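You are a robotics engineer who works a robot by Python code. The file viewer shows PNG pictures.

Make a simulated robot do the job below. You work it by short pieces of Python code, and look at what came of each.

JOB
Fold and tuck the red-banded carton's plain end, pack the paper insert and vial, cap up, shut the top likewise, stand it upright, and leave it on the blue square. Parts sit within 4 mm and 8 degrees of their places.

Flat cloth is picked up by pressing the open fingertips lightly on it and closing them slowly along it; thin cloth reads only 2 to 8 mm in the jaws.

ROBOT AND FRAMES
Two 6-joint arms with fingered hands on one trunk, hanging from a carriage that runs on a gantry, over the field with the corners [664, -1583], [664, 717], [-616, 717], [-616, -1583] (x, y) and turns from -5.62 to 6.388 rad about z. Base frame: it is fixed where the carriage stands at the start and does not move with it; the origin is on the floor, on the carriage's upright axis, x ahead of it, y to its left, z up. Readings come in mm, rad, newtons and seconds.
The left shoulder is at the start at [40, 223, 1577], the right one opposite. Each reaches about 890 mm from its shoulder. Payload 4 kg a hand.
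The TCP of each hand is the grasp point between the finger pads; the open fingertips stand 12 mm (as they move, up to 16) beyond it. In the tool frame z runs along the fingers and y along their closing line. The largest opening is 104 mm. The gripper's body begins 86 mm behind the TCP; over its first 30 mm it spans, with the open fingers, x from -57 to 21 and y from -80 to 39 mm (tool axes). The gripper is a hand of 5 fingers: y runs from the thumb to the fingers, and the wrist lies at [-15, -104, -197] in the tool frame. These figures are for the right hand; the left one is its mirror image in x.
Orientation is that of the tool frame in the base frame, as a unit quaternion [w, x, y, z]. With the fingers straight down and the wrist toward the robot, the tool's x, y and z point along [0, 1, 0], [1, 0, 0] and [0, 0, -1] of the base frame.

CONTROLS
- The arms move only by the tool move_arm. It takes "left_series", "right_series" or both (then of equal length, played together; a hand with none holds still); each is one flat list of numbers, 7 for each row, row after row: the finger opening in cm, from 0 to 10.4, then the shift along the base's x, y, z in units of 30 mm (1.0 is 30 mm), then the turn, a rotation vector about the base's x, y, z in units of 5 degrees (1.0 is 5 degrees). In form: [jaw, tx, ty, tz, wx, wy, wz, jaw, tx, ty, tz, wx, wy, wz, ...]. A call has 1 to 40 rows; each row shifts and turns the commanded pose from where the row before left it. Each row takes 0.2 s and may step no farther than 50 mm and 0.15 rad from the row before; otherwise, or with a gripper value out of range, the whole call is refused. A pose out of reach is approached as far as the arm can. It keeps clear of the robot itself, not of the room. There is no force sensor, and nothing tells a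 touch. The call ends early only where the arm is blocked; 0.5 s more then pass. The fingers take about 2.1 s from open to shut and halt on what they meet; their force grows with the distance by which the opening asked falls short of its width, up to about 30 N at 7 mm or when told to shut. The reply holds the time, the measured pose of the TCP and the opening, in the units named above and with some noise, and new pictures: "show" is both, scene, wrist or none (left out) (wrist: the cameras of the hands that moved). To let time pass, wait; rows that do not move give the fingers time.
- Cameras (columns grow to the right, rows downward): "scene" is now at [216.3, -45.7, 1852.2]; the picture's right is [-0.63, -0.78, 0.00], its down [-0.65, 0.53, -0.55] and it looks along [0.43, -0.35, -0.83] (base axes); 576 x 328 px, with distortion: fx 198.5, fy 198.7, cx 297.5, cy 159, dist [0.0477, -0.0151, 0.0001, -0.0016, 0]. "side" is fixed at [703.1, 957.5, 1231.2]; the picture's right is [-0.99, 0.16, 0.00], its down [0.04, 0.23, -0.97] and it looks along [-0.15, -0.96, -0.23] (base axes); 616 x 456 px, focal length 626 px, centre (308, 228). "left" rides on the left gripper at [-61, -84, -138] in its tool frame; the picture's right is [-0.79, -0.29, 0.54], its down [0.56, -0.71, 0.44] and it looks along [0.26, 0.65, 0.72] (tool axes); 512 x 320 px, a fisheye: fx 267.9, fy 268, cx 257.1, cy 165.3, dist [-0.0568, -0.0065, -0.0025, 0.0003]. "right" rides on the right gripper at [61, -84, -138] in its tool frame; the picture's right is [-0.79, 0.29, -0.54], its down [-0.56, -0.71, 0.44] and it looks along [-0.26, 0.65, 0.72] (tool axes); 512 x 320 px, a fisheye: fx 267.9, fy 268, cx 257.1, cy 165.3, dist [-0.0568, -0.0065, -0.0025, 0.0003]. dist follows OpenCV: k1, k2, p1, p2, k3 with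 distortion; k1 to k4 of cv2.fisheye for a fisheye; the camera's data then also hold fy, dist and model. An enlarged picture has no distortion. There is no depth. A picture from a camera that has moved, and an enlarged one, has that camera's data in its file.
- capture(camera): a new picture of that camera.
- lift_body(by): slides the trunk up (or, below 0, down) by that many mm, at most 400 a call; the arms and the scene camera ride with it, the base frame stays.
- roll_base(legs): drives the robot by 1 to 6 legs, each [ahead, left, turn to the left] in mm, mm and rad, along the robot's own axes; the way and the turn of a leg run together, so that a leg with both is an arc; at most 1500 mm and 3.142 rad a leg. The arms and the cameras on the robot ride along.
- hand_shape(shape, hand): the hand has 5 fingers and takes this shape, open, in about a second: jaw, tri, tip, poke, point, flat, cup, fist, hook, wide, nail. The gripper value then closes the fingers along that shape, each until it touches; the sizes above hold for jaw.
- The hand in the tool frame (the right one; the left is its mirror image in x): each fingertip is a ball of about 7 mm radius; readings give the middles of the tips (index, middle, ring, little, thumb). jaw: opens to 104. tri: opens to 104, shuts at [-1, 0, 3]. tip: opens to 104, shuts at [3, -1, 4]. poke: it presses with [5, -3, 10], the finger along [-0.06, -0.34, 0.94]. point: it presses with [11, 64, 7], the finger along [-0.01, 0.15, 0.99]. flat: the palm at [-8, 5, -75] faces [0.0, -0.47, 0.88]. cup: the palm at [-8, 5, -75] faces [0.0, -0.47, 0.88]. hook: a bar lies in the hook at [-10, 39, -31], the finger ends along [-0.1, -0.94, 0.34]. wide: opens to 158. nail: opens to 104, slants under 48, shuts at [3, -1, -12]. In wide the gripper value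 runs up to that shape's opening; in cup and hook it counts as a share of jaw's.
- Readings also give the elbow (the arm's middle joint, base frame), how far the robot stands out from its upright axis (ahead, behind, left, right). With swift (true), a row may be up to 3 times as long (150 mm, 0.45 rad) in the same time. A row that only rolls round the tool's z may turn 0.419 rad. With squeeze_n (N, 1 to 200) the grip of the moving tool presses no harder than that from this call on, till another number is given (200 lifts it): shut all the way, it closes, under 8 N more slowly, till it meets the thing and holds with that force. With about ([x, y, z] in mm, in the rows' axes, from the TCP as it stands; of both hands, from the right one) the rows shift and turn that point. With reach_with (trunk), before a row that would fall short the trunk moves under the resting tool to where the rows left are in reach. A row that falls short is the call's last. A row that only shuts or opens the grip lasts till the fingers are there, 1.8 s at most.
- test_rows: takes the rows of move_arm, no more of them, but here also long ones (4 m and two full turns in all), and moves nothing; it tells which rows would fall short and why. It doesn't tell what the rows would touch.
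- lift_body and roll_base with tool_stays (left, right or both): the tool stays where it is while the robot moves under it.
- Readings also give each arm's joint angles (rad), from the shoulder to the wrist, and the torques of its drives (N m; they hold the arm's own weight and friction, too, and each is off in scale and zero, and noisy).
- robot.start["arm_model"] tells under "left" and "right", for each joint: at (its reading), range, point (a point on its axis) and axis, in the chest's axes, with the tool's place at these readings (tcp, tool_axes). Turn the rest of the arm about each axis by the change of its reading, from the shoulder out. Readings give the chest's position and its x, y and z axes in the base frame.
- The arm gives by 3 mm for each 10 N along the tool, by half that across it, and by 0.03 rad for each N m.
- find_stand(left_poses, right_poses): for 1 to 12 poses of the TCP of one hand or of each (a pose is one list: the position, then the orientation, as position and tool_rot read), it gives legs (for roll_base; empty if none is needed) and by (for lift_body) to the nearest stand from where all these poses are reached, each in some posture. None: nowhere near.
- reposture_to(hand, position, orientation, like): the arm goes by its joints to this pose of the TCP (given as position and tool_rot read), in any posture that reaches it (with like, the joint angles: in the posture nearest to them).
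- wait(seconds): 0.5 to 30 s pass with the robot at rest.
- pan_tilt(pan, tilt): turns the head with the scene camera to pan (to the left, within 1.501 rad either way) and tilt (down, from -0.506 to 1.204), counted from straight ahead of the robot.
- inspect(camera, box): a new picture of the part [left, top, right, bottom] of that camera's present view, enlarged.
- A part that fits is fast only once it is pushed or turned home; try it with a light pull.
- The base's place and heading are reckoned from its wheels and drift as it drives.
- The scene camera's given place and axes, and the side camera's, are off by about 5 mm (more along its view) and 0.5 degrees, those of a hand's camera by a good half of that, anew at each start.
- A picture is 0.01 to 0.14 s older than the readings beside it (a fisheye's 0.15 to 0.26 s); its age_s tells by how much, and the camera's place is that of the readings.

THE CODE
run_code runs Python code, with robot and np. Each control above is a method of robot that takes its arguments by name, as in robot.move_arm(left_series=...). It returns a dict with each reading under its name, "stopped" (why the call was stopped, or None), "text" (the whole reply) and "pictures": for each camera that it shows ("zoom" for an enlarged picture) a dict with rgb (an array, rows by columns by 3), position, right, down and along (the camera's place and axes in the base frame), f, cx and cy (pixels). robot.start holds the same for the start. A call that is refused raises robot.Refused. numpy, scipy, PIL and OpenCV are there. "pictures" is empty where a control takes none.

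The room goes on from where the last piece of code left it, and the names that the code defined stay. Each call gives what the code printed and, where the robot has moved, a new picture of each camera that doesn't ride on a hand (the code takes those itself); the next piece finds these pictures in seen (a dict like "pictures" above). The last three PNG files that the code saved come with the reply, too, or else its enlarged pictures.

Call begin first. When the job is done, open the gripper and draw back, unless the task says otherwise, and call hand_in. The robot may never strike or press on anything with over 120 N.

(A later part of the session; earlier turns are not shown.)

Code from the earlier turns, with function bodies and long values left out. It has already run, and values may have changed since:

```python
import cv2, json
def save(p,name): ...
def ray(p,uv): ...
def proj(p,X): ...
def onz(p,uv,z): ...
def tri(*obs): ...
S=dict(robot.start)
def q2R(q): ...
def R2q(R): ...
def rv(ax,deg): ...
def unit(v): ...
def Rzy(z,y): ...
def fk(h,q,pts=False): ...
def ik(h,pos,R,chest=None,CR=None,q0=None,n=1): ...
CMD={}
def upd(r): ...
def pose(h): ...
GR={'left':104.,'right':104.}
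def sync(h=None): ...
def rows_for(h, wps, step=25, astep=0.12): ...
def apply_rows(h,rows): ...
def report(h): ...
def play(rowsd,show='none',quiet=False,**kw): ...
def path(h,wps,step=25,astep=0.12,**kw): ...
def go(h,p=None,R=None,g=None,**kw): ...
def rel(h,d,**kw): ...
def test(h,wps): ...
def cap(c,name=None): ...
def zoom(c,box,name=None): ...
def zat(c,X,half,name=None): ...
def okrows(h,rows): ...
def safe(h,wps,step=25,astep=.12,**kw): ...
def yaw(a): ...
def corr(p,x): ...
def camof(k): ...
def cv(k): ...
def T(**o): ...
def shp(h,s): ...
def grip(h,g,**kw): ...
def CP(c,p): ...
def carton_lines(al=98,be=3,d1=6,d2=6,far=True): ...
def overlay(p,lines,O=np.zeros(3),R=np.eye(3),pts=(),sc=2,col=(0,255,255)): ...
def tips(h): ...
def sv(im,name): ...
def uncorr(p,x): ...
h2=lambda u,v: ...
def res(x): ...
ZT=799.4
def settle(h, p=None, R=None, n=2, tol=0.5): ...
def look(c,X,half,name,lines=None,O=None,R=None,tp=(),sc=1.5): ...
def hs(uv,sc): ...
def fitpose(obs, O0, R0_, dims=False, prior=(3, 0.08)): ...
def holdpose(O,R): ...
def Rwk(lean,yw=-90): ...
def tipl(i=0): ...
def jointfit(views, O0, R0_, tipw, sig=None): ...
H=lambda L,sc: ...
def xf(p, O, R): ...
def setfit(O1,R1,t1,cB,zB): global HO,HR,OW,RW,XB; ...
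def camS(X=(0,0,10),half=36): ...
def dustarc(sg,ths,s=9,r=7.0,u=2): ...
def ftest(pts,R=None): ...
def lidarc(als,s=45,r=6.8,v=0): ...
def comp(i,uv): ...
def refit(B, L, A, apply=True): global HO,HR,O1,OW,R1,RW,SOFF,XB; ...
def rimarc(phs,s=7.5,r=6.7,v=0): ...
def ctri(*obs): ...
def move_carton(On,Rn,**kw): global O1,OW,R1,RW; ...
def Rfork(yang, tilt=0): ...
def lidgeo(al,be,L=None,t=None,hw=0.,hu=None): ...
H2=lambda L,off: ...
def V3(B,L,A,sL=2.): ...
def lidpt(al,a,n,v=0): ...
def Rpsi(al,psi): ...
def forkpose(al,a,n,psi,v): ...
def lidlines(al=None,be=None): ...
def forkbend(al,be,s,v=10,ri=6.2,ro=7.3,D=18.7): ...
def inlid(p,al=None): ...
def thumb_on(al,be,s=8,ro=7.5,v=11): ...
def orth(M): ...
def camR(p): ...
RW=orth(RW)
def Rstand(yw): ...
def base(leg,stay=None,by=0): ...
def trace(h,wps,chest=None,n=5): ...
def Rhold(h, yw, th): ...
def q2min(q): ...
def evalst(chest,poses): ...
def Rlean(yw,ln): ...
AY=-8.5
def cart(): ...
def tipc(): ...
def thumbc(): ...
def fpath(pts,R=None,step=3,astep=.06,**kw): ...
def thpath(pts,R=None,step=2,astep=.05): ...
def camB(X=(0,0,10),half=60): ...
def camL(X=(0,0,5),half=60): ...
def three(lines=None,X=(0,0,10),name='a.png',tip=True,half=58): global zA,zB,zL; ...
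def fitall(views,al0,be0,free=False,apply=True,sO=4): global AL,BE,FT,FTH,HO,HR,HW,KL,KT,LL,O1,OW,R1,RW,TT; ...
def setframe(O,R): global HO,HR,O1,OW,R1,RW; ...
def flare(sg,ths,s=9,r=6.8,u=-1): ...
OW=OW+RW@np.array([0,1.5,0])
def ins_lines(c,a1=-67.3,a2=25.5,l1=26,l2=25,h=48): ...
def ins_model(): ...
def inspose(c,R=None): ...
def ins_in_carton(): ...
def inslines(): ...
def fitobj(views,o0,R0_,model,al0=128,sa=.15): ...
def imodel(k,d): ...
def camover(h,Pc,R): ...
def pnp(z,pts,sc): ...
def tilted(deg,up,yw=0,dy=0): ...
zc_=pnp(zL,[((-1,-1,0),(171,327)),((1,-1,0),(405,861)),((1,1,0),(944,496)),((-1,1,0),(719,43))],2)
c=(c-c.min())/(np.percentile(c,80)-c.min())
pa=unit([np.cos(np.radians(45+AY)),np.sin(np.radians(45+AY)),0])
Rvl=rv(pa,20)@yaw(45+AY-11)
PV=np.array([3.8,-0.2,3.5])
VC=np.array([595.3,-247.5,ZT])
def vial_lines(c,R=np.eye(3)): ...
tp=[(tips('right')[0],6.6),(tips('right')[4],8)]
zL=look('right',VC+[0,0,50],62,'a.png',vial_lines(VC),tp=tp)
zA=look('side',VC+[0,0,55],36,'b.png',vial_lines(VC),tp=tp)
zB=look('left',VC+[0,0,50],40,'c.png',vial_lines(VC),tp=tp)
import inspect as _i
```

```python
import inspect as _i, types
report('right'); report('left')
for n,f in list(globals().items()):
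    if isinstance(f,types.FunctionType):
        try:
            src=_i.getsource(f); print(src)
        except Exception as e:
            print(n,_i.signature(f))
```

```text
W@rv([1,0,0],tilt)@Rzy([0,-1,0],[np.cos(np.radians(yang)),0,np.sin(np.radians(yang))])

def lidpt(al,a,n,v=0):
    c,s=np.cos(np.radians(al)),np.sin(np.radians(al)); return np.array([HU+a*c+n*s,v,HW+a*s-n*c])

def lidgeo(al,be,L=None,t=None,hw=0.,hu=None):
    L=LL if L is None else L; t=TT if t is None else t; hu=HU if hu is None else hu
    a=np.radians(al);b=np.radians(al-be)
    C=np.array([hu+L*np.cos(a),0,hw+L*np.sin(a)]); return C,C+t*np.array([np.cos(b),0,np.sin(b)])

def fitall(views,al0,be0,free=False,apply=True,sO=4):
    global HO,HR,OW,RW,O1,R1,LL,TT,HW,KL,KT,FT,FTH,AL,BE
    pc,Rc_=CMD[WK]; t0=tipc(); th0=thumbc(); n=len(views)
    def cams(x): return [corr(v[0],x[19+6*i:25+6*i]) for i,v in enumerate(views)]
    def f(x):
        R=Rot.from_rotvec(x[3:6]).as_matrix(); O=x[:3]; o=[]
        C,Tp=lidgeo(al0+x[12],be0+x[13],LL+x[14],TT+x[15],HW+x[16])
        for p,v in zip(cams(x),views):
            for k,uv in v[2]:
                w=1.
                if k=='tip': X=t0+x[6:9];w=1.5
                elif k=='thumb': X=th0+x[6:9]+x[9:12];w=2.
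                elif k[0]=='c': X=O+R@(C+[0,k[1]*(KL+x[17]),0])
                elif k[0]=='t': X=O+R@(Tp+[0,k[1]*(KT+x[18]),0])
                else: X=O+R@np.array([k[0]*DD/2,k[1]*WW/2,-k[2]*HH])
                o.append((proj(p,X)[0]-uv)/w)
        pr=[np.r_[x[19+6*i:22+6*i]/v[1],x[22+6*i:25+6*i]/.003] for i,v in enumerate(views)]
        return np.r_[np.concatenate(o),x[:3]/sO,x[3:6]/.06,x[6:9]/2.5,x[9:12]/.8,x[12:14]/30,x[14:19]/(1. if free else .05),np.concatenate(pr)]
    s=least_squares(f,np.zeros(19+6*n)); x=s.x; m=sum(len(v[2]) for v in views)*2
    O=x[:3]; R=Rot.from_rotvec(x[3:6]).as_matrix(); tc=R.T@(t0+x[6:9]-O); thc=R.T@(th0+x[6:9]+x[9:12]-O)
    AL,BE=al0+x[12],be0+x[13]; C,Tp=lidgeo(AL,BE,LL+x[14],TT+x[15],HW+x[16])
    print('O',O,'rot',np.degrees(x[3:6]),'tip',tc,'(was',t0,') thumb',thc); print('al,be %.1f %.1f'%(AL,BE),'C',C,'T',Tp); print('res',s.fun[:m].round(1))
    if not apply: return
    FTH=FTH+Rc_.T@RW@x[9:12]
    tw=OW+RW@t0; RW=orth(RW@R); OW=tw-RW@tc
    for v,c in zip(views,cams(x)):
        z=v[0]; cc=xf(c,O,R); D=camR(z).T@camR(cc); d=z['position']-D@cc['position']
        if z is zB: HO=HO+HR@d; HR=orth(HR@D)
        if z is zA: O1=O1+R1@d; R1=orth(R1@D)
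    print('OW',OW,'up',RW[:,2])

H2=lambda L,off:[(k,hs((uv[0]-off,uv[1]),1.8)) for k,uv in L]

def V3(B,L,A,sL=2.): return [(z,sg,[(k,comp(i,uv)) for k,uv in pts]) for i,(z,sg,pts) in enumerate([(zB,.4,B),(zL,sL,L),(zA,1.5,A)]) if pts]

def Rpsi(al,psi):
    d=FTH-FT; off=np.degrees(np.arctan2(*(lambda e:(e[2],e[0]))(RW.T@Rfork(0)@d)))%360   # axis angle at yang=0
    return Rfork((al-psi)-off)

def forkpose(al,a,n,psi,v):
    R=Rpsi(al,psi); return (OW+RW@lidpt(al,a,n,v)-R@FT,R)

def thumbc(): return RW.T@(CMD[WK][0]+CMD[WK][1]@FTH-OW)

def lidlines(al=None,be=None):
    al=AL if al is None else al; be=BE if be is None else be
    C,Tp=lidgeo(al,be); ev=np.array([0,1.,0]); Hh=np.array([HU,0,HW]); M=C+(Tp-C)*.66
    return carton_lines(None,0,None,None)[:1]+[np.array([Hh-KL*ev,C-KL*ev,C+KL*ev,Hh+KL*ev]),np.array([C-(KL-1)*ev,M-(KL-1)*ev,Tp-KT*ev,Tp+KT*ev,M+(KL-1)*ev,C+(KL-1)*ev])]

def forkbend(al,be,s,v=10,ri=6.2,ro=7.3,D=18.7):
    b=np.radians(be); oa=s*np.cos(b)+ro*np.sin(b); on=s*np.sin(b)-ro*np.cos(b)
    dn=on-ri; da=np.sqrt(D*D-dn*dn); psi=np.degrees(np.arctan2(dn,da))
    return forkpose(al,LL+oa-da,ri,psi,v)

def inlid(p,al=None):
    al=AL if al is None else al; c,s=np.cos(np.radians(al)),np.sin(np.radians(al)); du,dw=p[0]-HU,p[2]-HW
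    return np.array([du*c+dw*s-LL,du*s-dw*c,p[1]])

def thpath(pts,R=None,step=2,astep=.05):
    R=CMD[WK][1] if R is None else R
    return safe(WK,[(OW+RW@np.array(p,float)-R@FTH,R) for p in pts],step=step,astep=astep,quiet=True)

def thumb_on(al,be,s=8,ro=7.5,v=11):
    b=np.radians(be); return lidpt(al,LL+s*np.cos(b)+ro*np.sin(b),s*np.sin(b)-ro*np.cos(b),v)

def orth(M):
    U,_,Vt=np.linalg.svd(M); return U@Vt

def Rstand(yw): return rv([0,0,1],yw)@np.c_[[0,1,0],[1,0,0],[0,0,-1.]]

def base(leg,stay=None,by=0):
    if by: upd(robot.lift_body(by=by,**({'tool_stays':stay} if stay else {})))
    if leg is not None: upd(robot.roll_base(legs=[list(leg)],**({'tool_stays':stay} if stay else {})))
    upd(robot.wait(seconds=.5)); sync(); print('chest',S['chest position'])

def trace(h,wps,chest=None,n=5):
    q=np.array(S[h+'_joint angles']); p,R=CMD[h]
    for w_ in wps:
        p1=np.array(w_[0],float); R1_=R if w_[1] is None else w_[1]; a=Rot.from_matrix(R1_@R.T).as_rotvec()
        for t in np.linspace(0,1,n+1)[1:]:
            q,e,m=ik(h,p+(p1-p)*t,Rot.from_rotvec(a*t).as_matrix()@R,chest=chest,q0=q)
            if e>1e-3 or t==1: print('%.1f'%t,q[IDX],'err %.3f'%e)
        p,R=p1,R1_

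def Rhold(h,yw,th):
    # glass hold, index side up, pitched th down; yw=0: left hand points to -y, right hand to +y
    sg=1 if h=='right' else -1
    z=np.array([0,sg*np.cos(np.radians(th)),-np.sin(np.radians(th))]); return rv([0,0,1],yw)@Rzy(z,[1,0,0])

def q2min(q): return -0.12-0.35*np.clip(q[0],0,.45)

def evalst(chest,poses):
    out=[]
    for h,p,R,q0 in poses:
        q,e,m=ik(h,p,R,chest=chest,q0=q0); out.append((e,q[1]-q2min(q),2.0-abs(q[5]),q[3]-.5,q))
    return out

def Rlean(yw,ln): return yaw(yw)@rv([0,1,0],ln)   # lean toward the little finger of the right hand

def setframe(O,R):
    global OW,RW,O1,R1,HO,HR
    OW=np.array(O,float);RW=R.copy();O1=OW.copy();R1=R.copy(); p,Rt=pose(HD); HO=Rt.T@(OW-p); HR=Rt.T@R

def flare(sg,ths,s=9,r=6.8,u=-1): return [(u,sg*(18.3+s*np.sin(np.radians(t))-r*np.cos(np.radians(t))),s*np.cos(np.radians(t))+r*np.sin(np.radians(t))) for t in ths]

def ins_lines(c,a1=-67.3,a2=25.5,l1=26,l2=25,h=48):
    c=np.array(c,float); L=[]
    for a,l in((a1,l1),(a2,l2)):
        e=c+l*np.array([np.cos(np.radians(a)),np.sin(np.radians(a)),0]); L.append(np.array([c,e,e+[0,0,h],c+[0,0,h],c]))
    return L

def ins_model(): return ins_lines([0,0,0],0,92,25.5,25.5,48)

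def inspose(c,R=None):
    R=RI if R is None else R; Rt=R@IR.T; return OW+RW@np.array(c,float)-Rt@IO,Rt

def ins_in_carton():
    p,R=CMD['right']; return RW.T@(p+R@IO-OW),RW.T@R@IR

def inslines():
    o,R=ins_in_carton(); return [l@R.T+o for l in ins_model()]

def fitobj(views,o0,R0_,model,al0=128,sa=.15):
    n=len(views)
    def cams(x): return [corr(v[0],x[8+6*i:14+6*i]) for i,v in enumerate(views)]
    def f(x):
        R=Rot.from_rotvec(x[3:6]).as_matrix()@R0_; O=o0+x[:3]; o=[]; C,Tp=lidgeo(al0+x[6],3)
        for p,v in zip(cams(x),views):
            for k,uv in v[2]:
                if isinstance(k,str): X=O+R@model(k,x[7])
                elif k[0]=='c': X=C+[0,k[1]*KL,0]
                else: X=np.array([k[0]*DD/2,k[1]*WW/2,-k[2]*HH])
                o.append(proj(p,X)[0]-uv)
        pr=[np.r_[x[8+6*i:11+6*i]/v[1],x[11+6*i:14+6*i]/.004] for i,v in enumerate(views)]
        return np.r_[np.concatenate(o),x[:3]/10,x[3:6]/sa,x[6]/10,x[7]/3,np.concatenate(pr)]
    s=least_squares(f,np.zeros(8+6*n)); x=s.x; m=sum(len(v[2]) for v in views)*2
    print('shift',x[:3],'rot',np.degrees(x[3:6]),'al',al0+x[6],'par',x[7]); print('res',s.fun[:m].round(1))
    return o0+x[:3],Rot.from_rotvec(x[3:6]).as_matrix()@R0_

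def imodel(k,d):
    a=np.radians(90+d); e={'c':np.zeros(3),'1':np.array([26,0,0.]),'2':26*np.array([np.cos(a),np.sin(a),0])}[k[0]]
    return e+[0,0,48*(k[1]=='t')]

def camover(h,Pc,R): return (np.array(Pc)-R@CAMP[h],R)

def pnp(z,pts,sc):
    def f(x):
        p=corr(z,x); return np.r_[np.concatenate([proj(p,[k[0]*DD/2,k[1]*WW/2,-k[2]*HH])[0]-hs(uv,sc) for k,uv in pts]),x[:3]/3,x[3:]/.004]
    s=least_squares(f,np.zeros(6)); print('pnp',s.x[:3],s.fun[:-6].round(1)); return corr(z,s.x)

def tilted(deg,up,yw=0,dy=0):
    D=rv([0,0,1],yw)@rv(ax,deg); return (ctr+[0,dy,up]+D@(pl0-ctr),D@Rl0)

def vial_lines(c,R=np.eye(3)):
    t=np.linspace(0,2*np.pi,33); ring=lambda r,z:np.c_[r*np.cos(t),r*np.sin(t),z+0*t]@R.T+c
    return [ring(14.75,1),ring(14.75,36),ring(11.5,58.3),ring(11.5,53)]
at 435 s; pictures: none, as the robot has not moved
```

```python
SRC={n:_i.getsource(f) for n,f in list(globals().items()) if isinstance(f,types.FunctionType) and f.__module__==upd.__module__}
names=list(SRC); k=names.index('lidpt'); txt=''.join(SRC[n] for n in names[:k])
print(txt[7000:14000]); report('right'); report('left')
```

```text
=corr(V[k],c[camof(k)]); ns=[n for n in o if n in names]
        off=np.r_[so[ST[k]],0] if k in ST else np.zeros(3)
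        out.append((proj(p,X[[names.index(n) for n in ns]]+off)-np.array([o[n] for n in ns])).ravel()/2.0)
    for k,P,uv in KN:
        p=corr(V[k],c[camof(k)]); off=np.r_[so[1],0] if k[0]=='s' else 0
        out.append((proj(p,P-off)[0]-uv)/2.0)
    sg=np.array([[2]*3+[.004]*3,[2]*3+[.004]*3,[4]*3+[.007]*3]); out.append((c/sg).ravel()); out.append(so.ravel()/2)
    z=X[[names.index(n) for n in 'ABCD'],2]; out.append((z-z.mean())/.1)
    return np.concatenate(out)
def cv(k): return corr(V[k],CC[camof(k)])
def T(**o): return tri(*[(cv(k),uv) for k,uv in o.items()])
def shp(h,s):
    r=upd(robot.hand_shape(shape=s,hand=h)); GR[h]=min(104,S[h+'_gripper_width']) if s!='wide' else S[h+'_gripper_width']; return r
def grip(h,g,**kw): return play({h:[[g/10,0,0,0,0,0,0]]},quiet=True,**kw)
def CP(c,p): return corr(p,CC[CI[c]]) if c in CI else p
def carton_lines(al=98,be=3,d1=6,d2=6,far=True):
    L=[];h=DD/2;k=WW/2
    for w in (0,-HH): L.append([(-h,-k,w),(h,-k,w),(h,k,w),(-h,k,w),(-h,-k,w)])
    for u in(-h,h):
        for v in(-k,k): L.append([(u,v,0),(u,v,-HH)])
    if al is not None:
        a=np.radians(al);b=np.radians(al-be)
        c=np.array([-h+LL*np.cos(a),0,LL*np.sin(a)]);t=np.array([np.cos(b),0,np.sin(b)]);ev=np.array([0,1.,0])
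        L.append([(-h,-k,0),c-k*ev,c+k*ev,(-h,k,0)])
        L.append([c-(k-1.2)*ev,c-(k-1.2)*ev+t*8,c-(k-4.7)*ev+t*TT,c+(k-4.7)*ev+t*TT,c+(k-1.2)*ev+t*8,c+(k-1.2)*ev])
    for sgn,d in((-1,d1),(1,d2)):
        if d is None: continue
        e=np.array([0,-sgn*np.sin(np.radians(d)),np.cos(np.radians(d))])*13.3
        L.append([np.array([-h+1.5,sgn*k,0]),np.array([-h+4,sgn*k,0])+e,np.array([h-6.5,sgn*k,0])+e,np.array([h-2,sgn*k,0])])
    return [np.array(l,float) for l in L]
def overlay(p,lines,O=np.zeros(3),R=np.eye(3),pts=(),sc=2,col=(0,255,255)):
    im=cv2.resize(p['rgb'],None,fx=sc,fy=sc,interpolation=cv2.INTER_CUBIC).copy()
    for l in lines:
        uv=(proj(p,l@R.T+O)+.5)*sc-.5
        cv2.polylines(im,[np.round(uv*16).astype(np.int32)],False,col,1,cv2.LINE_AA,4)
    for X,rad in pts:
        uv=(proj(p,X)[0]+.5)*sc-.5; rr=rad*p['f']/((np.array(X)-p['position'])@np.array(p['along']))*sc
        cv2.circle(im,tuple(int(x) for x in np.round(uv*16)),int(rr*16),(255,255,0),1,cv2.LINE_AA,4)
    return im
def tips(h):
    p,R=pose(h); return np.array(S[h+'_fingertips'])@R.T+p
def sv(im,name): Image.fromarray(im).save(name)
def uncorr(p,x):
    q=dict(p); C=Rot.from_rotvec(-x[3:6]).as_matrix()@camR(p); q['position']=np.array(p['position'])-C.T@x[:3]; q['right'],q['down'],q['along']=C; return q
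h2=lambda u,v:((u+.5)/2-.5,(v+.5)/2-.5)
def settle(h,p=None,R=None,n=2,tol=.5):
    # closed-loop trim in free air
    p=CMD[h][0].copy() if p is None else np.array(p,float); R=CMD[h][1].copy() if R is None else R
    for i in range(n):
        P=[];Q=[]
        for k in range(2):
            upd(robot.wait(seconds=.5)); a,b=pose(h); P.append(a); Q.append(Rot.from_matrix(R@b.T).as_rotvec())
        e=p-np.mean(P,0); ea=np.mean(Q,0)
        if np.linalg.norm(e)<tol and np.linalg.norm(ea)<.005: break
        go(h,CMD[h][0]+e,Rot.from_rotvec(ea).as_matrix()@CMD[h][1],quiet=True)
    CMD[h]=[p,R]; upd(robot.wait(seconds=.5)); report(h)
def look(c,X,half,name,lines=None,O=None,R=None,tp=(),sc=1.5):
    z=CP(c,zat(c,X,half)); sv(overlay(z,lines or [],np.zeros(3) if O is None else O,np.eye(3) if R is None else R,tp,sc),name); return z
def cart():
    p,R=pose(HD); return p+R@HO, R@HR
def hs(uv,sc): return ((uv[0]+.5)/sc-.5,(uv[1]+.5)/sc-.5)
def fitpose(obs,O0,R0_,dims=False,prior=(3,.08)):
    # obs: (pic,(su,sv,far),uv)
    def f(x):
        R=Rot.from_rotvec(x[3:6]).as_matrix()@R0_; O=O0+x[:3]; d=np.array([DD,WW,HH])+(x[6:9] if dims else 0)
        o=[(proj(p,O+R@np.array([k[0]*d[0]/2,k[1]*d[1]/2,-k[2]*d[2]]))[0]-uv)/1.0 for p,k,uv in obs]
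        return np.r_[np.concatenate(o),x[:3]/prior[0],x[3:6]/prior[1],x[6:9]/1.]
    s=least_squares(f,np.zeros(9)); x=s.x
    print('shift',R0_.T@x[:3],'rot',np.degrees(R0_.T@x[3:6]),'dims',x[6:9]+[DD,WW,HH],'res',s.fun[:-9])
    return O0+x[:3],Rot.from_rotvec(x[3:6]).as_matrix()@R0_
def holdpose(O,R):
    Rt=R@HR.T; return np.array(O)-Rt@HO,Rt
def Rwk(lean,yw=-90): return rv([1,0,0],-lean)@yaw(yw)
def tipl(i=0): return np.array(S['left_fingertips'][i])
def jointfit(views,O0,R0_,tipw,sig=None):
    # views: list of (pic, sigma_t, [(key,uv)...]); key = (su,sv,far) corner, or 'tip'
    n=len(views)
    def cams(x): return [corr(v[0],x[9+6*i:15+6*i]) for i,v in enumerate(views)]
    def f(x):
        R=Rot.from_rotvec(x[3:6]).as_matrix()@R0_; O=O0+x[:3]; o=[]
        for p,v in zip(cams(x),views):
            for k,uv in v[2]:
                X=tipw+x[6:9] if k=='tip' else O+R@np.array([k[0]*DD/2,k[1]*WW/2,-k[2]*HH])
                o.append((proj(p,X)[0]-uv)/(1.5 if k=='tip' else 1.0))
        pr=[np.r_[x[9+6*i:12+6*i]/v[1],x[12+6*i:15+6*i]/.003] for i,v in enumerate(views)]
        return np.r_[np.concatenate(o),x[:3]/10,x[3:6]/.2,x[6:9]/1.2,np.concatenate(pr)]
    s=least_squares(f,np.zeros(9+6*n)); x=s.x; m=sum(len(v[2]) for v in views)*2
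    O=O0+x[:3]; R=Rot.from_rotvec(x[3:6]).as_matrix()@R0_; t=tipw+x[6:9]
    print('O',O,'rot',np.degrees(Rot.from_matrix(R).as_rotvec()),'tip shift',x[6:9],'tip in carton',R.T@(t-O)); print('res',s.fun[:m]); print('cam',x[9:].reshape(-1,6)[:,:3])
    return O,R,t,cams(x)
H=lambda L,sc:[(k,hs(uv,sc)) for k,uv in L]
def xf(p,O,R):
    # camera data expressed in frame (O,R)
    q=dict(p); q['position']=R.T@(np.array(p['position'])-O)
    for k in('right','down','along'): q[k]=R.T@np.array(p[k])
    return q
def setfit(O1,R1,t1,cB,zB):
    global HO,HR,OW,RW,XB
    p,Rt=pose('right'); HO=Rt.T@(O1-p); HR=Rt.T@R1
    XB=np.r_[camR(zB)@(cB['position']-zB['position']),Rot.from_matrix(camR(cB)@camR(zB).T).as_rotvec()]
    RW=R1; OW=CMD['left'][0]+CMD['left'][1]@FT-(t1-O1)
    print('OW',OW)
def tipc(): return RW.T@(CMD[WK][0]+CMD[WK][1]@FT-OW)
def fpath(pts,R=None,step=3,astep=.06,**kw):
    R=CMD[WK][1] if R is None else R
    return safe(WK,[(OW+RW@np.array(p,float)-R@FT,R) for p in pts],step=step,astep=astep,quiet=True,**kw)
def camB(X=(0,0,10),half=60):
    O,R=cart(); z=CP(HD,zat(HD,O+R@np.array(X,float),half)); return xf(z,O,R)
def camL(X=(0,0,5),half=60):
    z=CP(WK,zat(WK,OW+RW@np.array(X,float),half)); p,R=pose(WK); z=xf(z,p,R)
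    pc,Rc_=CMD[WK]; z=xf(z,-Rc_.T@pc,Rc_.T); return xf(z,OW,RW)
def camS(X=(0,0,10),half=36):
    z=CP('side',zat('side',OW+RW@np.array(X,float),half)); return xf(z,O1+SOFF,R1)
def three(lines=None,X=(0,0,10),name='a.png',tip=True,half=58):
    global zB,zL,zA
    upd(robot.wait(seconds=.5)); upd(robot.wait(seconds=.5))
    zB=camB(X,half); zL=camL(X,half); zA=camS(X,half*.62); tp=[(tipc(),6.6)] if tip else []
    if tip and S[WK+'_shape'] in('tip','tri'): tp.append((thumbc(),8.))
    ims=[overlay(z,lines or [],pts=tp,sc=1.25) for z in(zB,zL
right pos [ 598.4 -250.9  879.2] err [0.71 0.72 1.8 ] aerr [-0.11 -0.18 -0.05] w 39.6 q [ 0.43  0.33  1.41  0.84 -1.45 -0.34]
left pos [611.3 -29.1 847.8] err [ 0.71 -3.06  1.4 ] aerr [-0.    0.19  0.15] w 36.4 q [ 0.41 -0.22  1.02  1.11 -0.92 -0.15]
at 435 s; pictures: none, as the robot has not moved
```

```python
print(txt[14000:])
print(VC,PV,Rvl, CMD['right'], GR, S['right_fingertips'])
z=look('right',VC+[0,0,55],50,'a.png',vial_lines(VC+[2,.5,0]),tp=[(t,6.6) for t in tips('right')[[0,4]]])
z=look('side',VC+[0,0,55],28,'b.png',vial_lines(VC+[2,.5,0]),tp=[(t,6.6) for t in tips('right')[[0,4]]])
```

```text
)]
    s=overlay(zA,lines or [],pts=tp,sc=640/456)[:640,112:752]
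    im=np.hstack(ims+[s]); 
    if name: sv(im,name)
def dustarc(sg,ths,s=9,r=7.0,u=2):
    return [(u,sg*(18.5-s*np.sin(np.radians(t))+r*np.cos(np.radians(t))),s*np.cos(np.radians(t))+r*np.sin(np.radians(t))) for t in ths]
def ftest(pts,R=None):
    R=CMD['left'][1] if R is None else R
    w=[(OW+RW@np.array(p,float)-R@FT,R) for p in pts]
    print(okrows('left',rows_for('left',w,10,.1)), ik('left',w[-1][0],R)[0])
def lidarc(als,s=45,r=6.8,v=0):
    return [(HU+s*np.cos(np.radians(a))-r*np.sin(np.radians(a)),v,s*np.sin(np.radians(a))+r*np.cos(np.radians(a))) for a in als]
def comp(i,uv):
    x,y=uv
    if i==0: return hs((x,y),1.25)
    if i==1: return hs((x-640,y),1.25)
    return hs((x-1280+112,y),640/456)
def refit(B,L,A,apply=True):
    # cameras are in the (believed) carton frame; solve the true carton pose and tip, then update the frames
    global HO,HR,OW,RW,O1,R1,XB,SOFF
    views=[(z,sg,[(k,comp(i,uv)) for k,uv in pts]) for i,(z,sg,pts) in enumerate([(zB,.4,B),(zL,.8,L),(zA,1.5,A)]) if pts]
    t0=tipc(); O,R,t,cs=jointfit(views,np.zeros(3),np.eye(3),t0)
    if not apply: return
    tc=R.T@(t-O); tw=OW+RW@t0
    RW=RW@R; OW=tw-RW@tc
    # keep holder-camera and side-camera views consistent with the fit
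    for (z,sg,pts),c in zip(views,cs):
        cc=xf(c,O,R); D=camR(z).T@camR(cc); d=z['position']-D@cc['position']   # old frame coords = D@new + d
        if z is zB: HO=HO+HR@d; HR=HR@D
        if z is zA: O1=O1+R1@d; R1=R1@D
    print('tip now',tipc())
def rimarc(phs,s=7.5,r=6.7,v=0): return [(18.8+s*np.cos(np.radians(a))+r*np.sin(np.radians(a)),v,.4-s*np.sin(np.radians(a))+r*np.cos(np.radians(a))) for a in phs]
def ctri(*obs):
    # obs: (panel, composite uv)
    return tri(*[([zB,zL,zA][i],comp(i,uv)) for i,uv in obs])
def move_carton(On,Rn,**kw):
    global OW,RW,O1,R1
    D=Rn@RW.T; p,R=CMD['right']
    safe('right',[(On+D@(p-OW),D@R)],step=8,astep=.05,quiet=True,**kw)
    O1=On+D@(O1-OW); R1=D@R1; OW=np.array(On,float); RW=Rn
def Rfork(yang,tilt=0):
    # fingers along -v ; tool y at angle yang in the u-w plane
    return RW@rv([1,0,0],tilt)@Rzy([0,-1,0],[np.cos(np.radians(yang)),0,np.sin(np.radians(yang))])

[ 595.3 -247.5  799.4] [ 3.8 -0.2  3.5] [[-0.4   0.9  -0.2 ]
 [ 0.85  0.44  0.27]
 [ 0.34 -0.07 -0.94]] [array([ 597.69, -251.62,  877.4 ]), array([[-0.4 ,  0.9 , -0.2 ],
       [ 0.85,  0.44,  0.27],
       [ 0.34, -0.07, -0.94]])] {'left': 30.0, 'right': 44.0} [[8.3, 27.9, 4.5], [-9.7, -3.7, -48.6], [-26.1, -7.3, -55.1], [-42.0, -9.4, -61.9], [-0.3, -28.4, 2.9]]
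at 435 s; pictures: a.png, b.png
```

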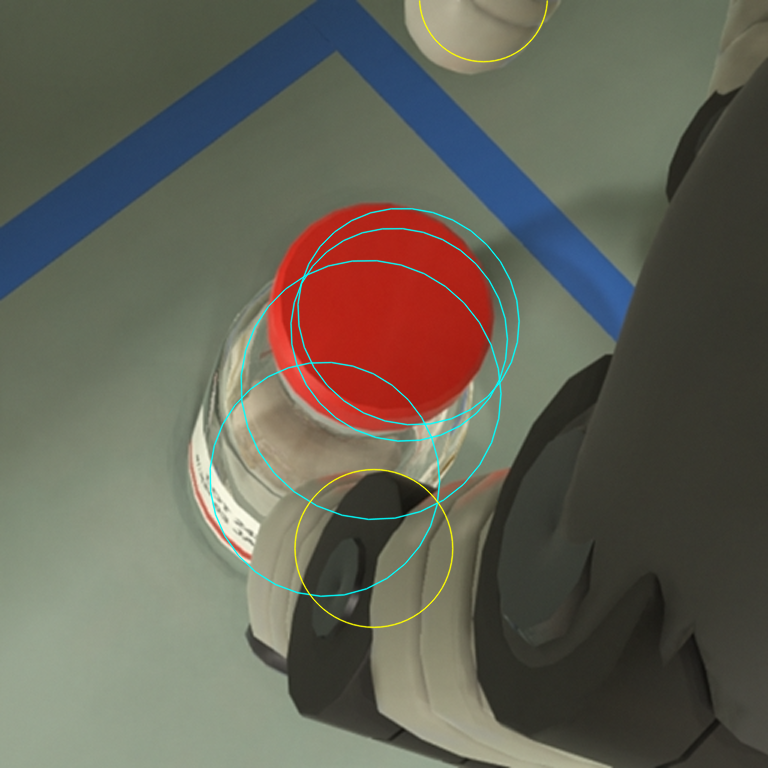

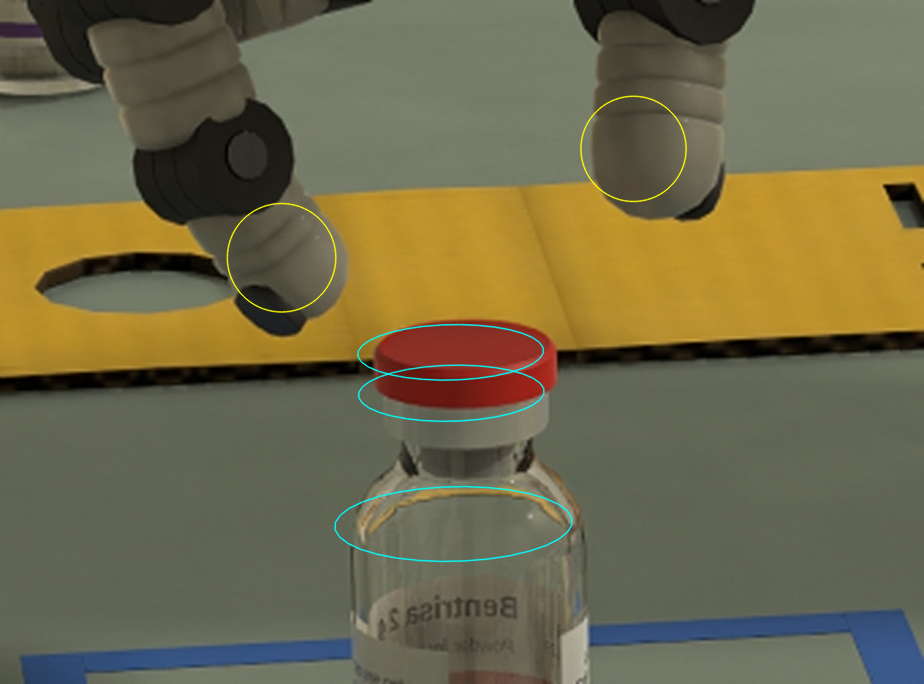

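```python
VT=VC+[1.5,1.2,0]
safe('right',[(VT+[0,0,56]-Rvl@PV,Rvl)],step=5)
upd(robot.wait(seconds=.5));upd(robot.wait(seconds=.5)); report('right')
z1=look('right',VC+[0,0,55],50,'a.png',vial_lines(VC),tp=[(t,6.6) for t in tips('right')[[0,4]]])
z2=look('side',VC+[0,0,55],28,'b.png',vial_lines(VC),tp=[(t,6.6) for t in tips('right')[[0,4]]])
print(tips('right')[[0,4]]-VC)
```

```text
right pos [ 599.8 -250.2  857.8] err [0.61 0.22 0.4 ] aerr [-0.11 -0.18 -0.05] w 39.6 q [ 0.43  0.31  1.34  0.83 -1.4  -0.39]
right pos [ 599.8 -250.5  857.2] err [ 0.61 -0.08 -0.2 ] aerr [-0.11 -0.18 -0.05] w 39.6 q [ 0.43  0.31  1.34  0.83 -1.4  -0.39]
[[ 25.32  17.58  54.56]
 [-21.42 -14.93  56.77]]
at 437 s; pictures: scene, side, a.png, b.png
```

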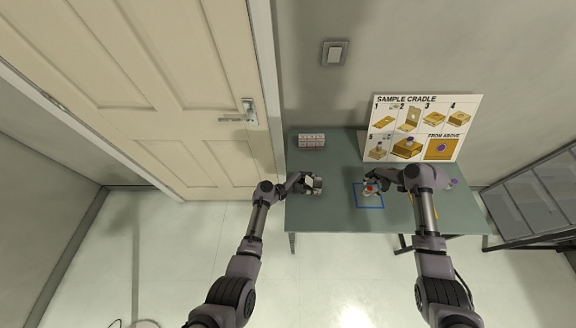

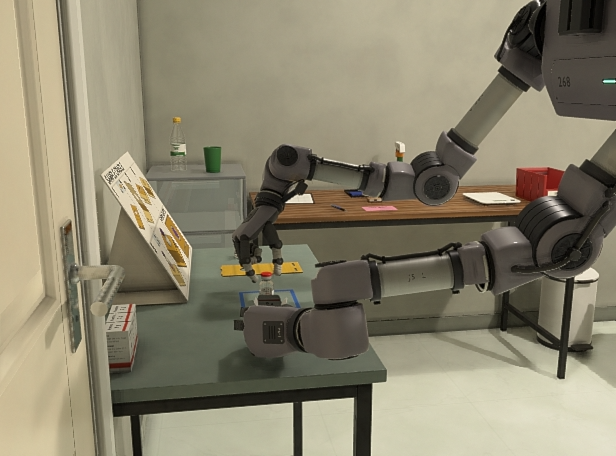

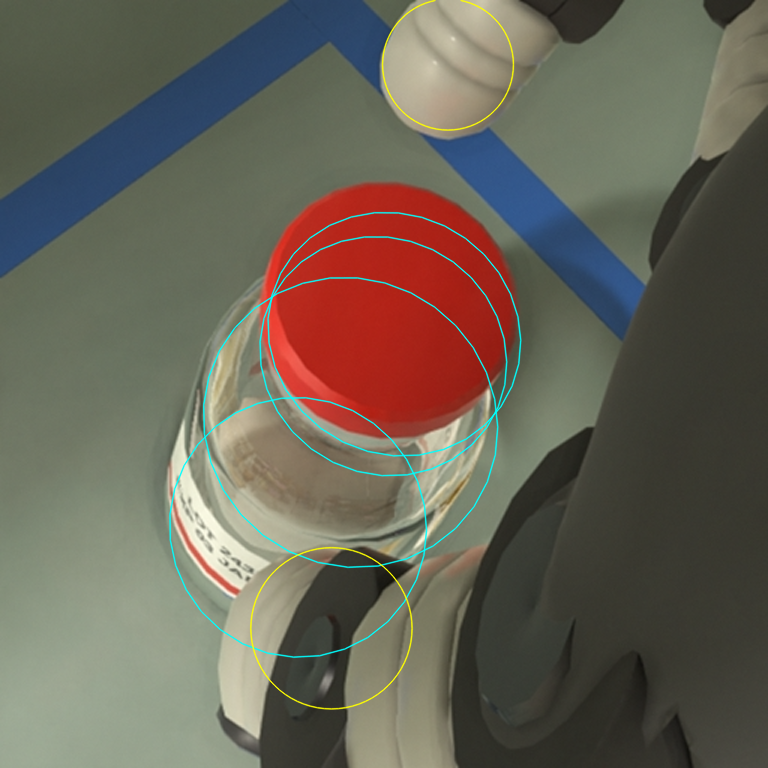

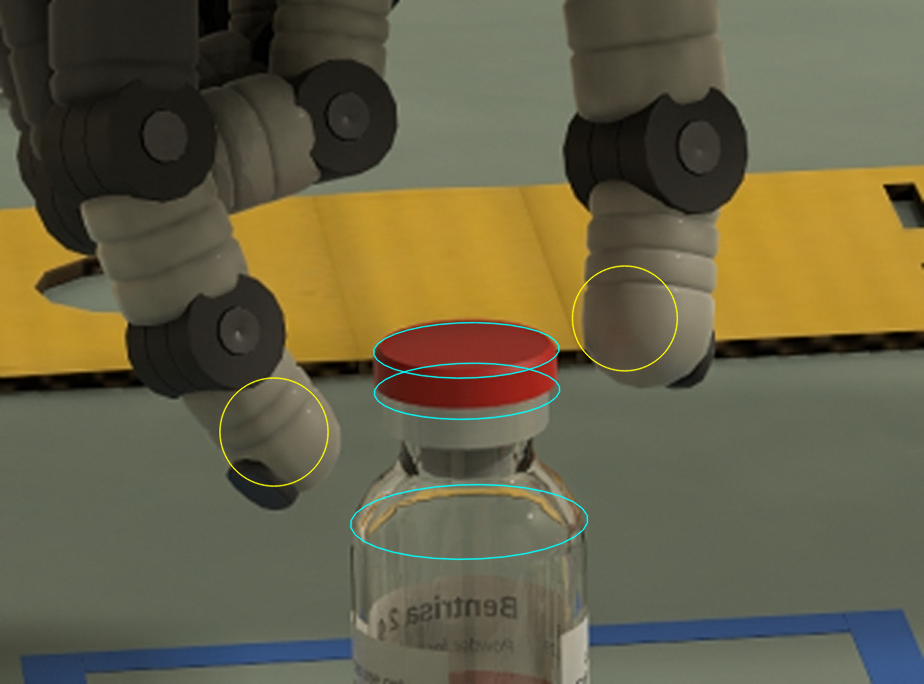

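```python
pa_=np.array([np.cos(np.radians(36.5)),np.sin(np.radians(36.5)),0])
rel('right',pa_*0.8+[0,0,.4],quiet=True)
grip('right',30,squeeze_n=5); print(S['right_gripper_width'])
grip('right',0,squeeze_n=5); upd(robot.wait(seconds=1)); print(S['right_gripper_width'], S['right_fingertips'])
z1=look('right',VC+[0,0,55],50,'a.png',vial_lines(VC),tp=[(t,6.6) for t in tips('right')[[0,4]]])
z2=look('side',VC+[0,0,50],28,'b.png',vial_lines(VC),tp=[(t,6.6) for t in tips('right')[[0,4]]])
print(tips('right')[[0,4]]-VC)
```

```text
28.8
15.1 [[6.6, 14.0, 4.8], [-9.9, -2.5, -57.5], [-26.7, -6.3, -64.0], [-43.6, -7.7, -69.0], [-1.2, -16.9, 3.6]]
[[ 13.08  11.9   56.29]
 [-11.29  -8.66  56.78]]
at 441 s; pictures: scene, side, a.png, b.png
```

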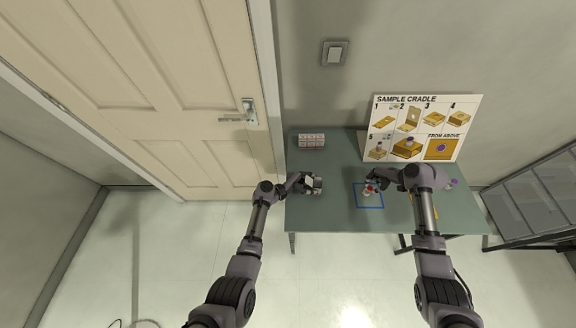

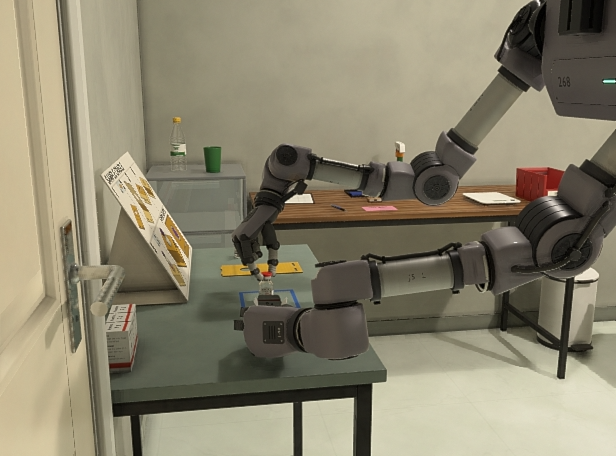

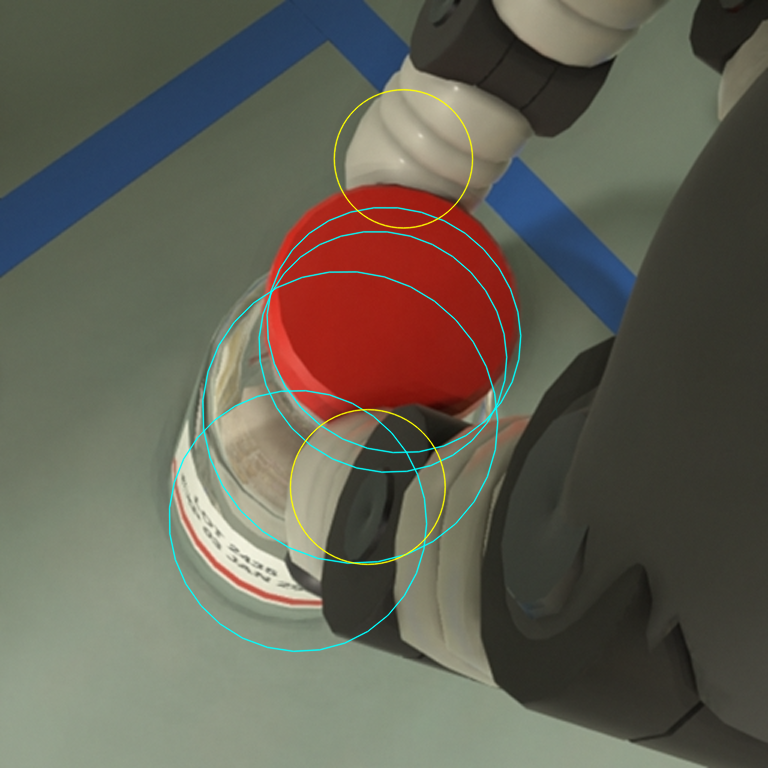

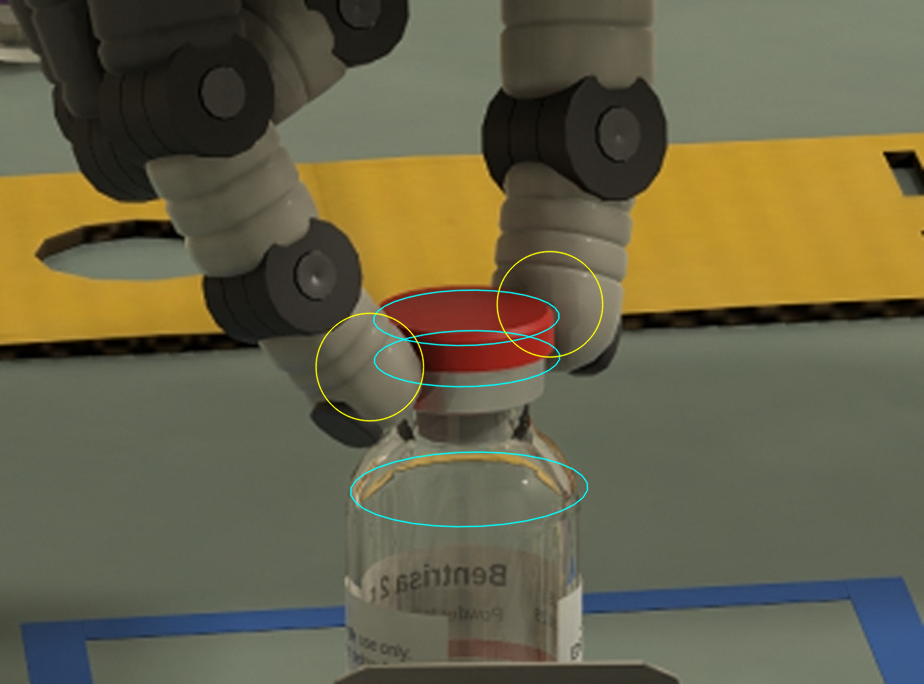

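```python
rel('right',[0,0,12],step=3); upd(robot.wait(seconds=1)); print(S['right_gripper_width'])
z1=look('right',VC+[0,0,67],50,'a.png',vial_lines(VC+[0,0,12]),tp=[(t,6.6) for t in tips('right')[[0,4]]])
z2=look('side',VC+[0,0,55],32,'b.png',vial_lines(VC+[0,0,12]),tp=[(t,6.6) for t in tips('right')[[0,4]]])
```

```text
right pos [ 602.  -247.8  868.1] err [ 2.16  2.15 -1.7 ] aerr [-0.11 -0.18 -0.05] w 15.1 q [ 0.43  0.32  1.38  0.83 -1.43 -0.36]
15.1
at 443 s; pictures: scene, side, a.png, b.png
```

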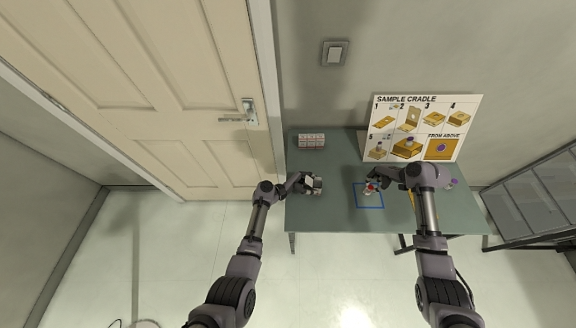

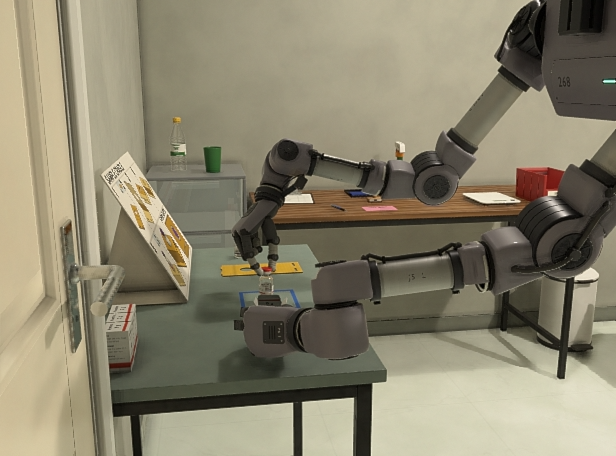

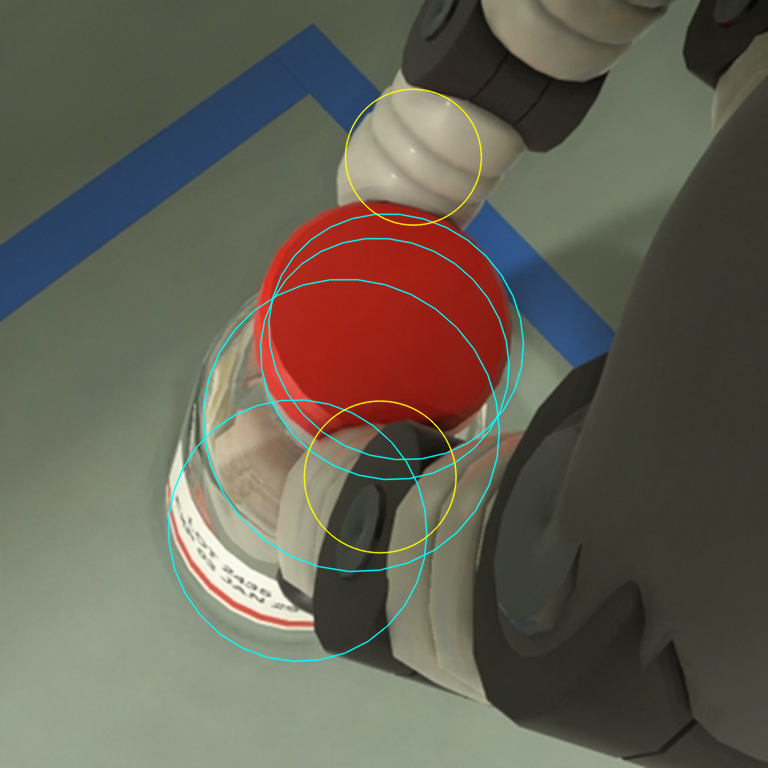

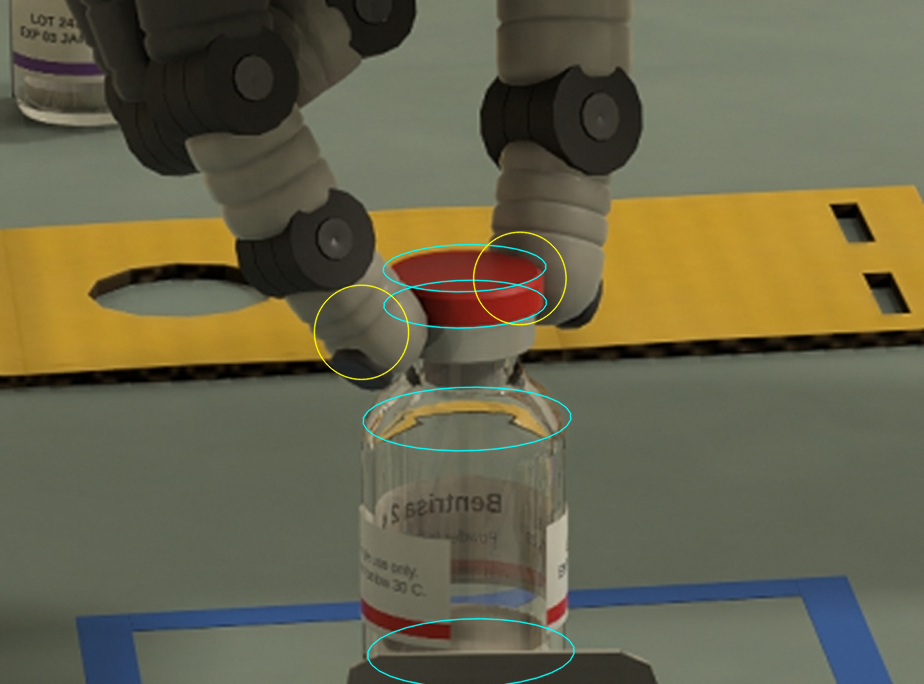

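```python
print(OW,RW)
VB=Rvl.T@(VC+[0,0,12]-CMD['right'][0])   # vial bottom centre in tool frame (first guess)
VR=Rvl.T@np.eye(3)
print(VB)
def vpose(c,R=None):
    R=CMD['right'][1] if R is None else R
    return (OW+RW@np.array(c,float)-R@VB,R)
p0=CMD['right'][0].copy()
tg=vpose([0,0,30])
up=np.array([p0[0],p0[1],tg[0][2]])
trace('right',[(up,None),tg])
print(okrows('right',rows_for('right',[(up,None),tg],15,.1)))
print('left wrist',CMD['left'][0]+CMD['left'][1]@np.array([15,-104,-197]),'right wrist',tg[0]+Rvl@np.array([-15,-104,-197]))
```

```text
[609.45 -34.28 869.85] [[-0.14  0.99  0.01]
 [-0.99 -0.14  0.02]
 [ 0.02 -0.01  1.  ]]
[-15.72   0.82  56.47]
1.0 [ 0.48  0.38  1.58  0.88 -1.6  -0.19] err 0.000
1.0 [ 0.51 -0.21  1.57  0.3  -1.63 -0.18] err 0.000
every row is in reach
left wrist [535.85 177.49 899.68] right wrist [ 567.26 -148.97 1145.12]
at 443 s; pictures: scene, side
```

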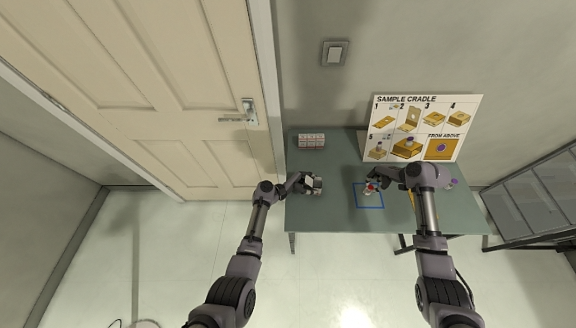

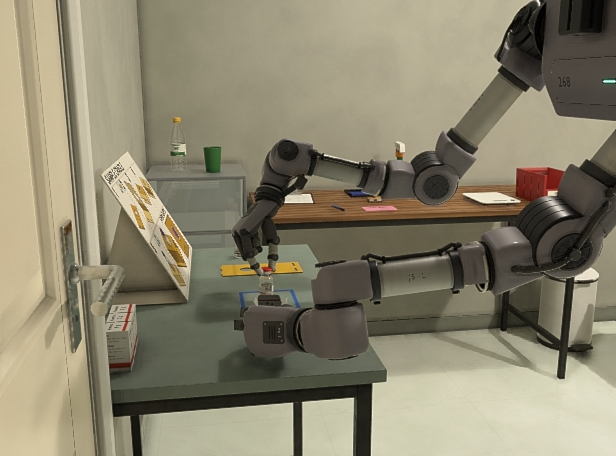

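```python
safe('right',[(up,None)],step=10,quiet=True)
safe('right',[vpose([0,0,30])],step=12,quiet=True)
safe('right',[vpose([0,0,16])],step=4)
def viall(c,R=None): return vial_lines(np.array(c,float),np.eye(3) if R is None else R)
def vial_in_carton():
    p,R=CMD['right']; return RW.T@(p+R@VB-OW),RW.T@R@VR
o,Rv_=vial_in_carton()
three(carton_lines(130,3,-44,-44)+viall(o,Rv_),(0,0,25),'a.png',tip=False,half=66)
print(S['right_gripper_width'])
```

```text
right pos [615.1 -34.2 943.3] err [ 0.89  2.27 -0.95] aerr [-0.19 -0.13  0.06] w 15.7 q [ 0.5  -0.21  1.55  0.3  -1.59 -0.2 ]
15.7
at 452 s; pictures: scene, side, a.png
```

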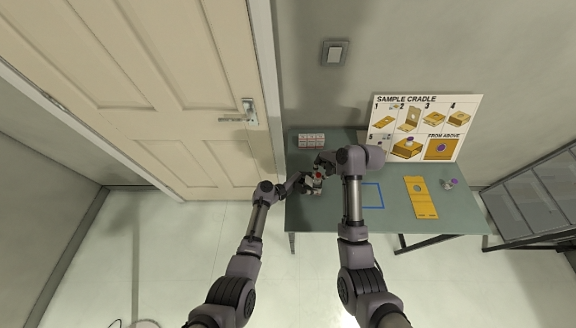

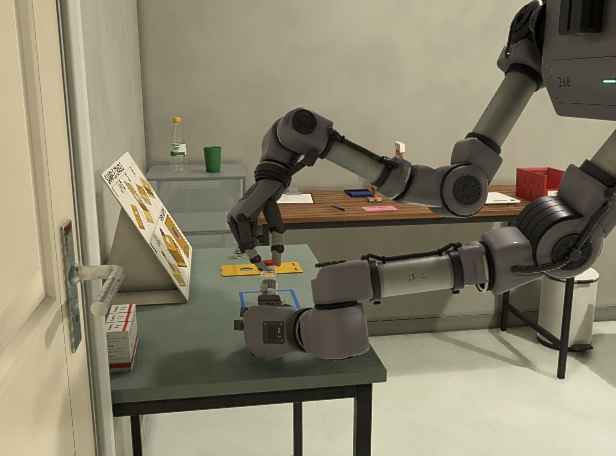

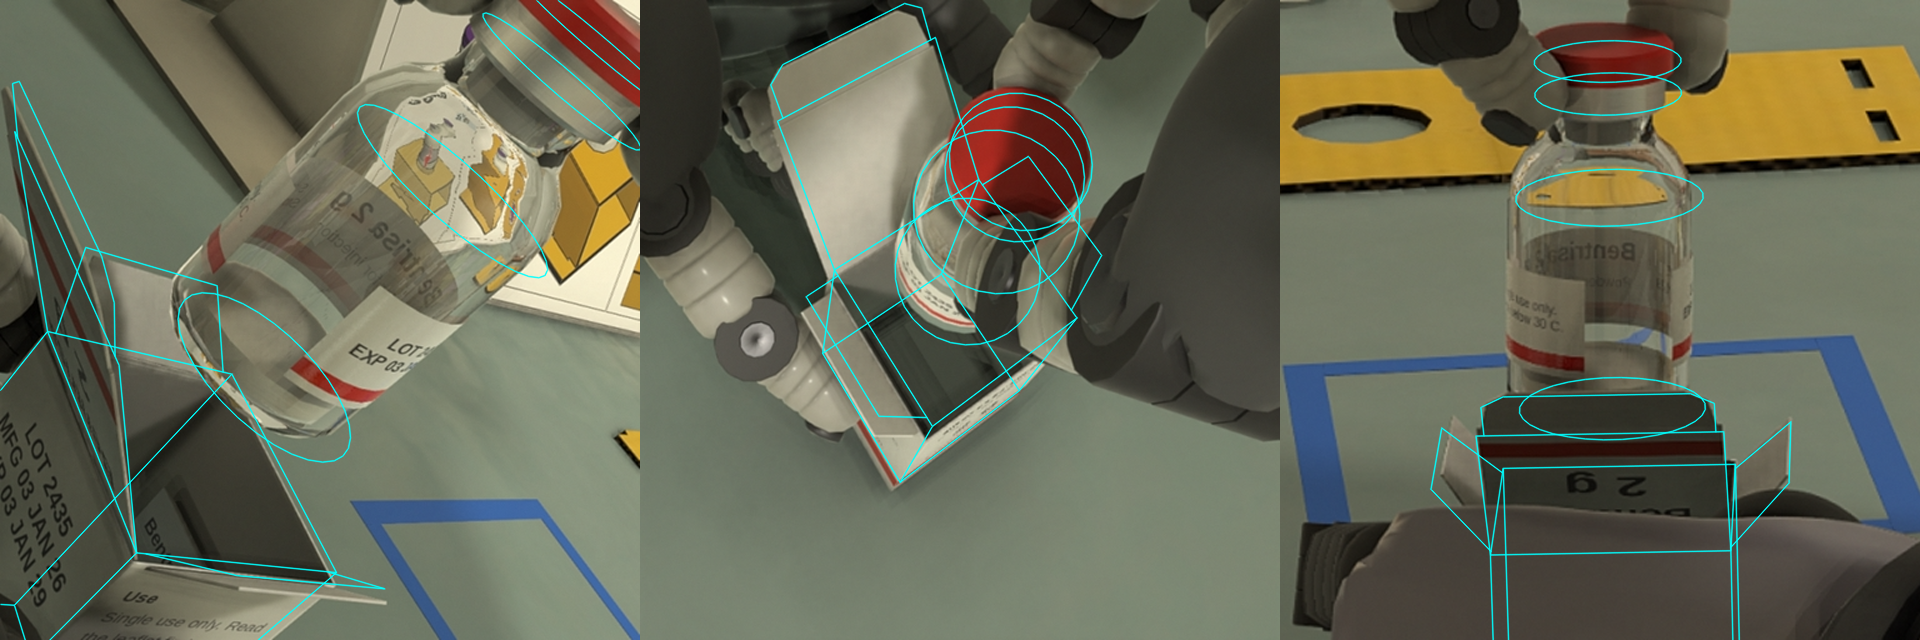

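```python
sv(overlay(zB,[],sc=2),'a.png'); sv(overlay(zL,[],sc=2),'b.png'); sv(overlay(zA,[],sc=2),'c.png')
```

```text
at 452 s; pictures: a.png, b.png, c.png
```

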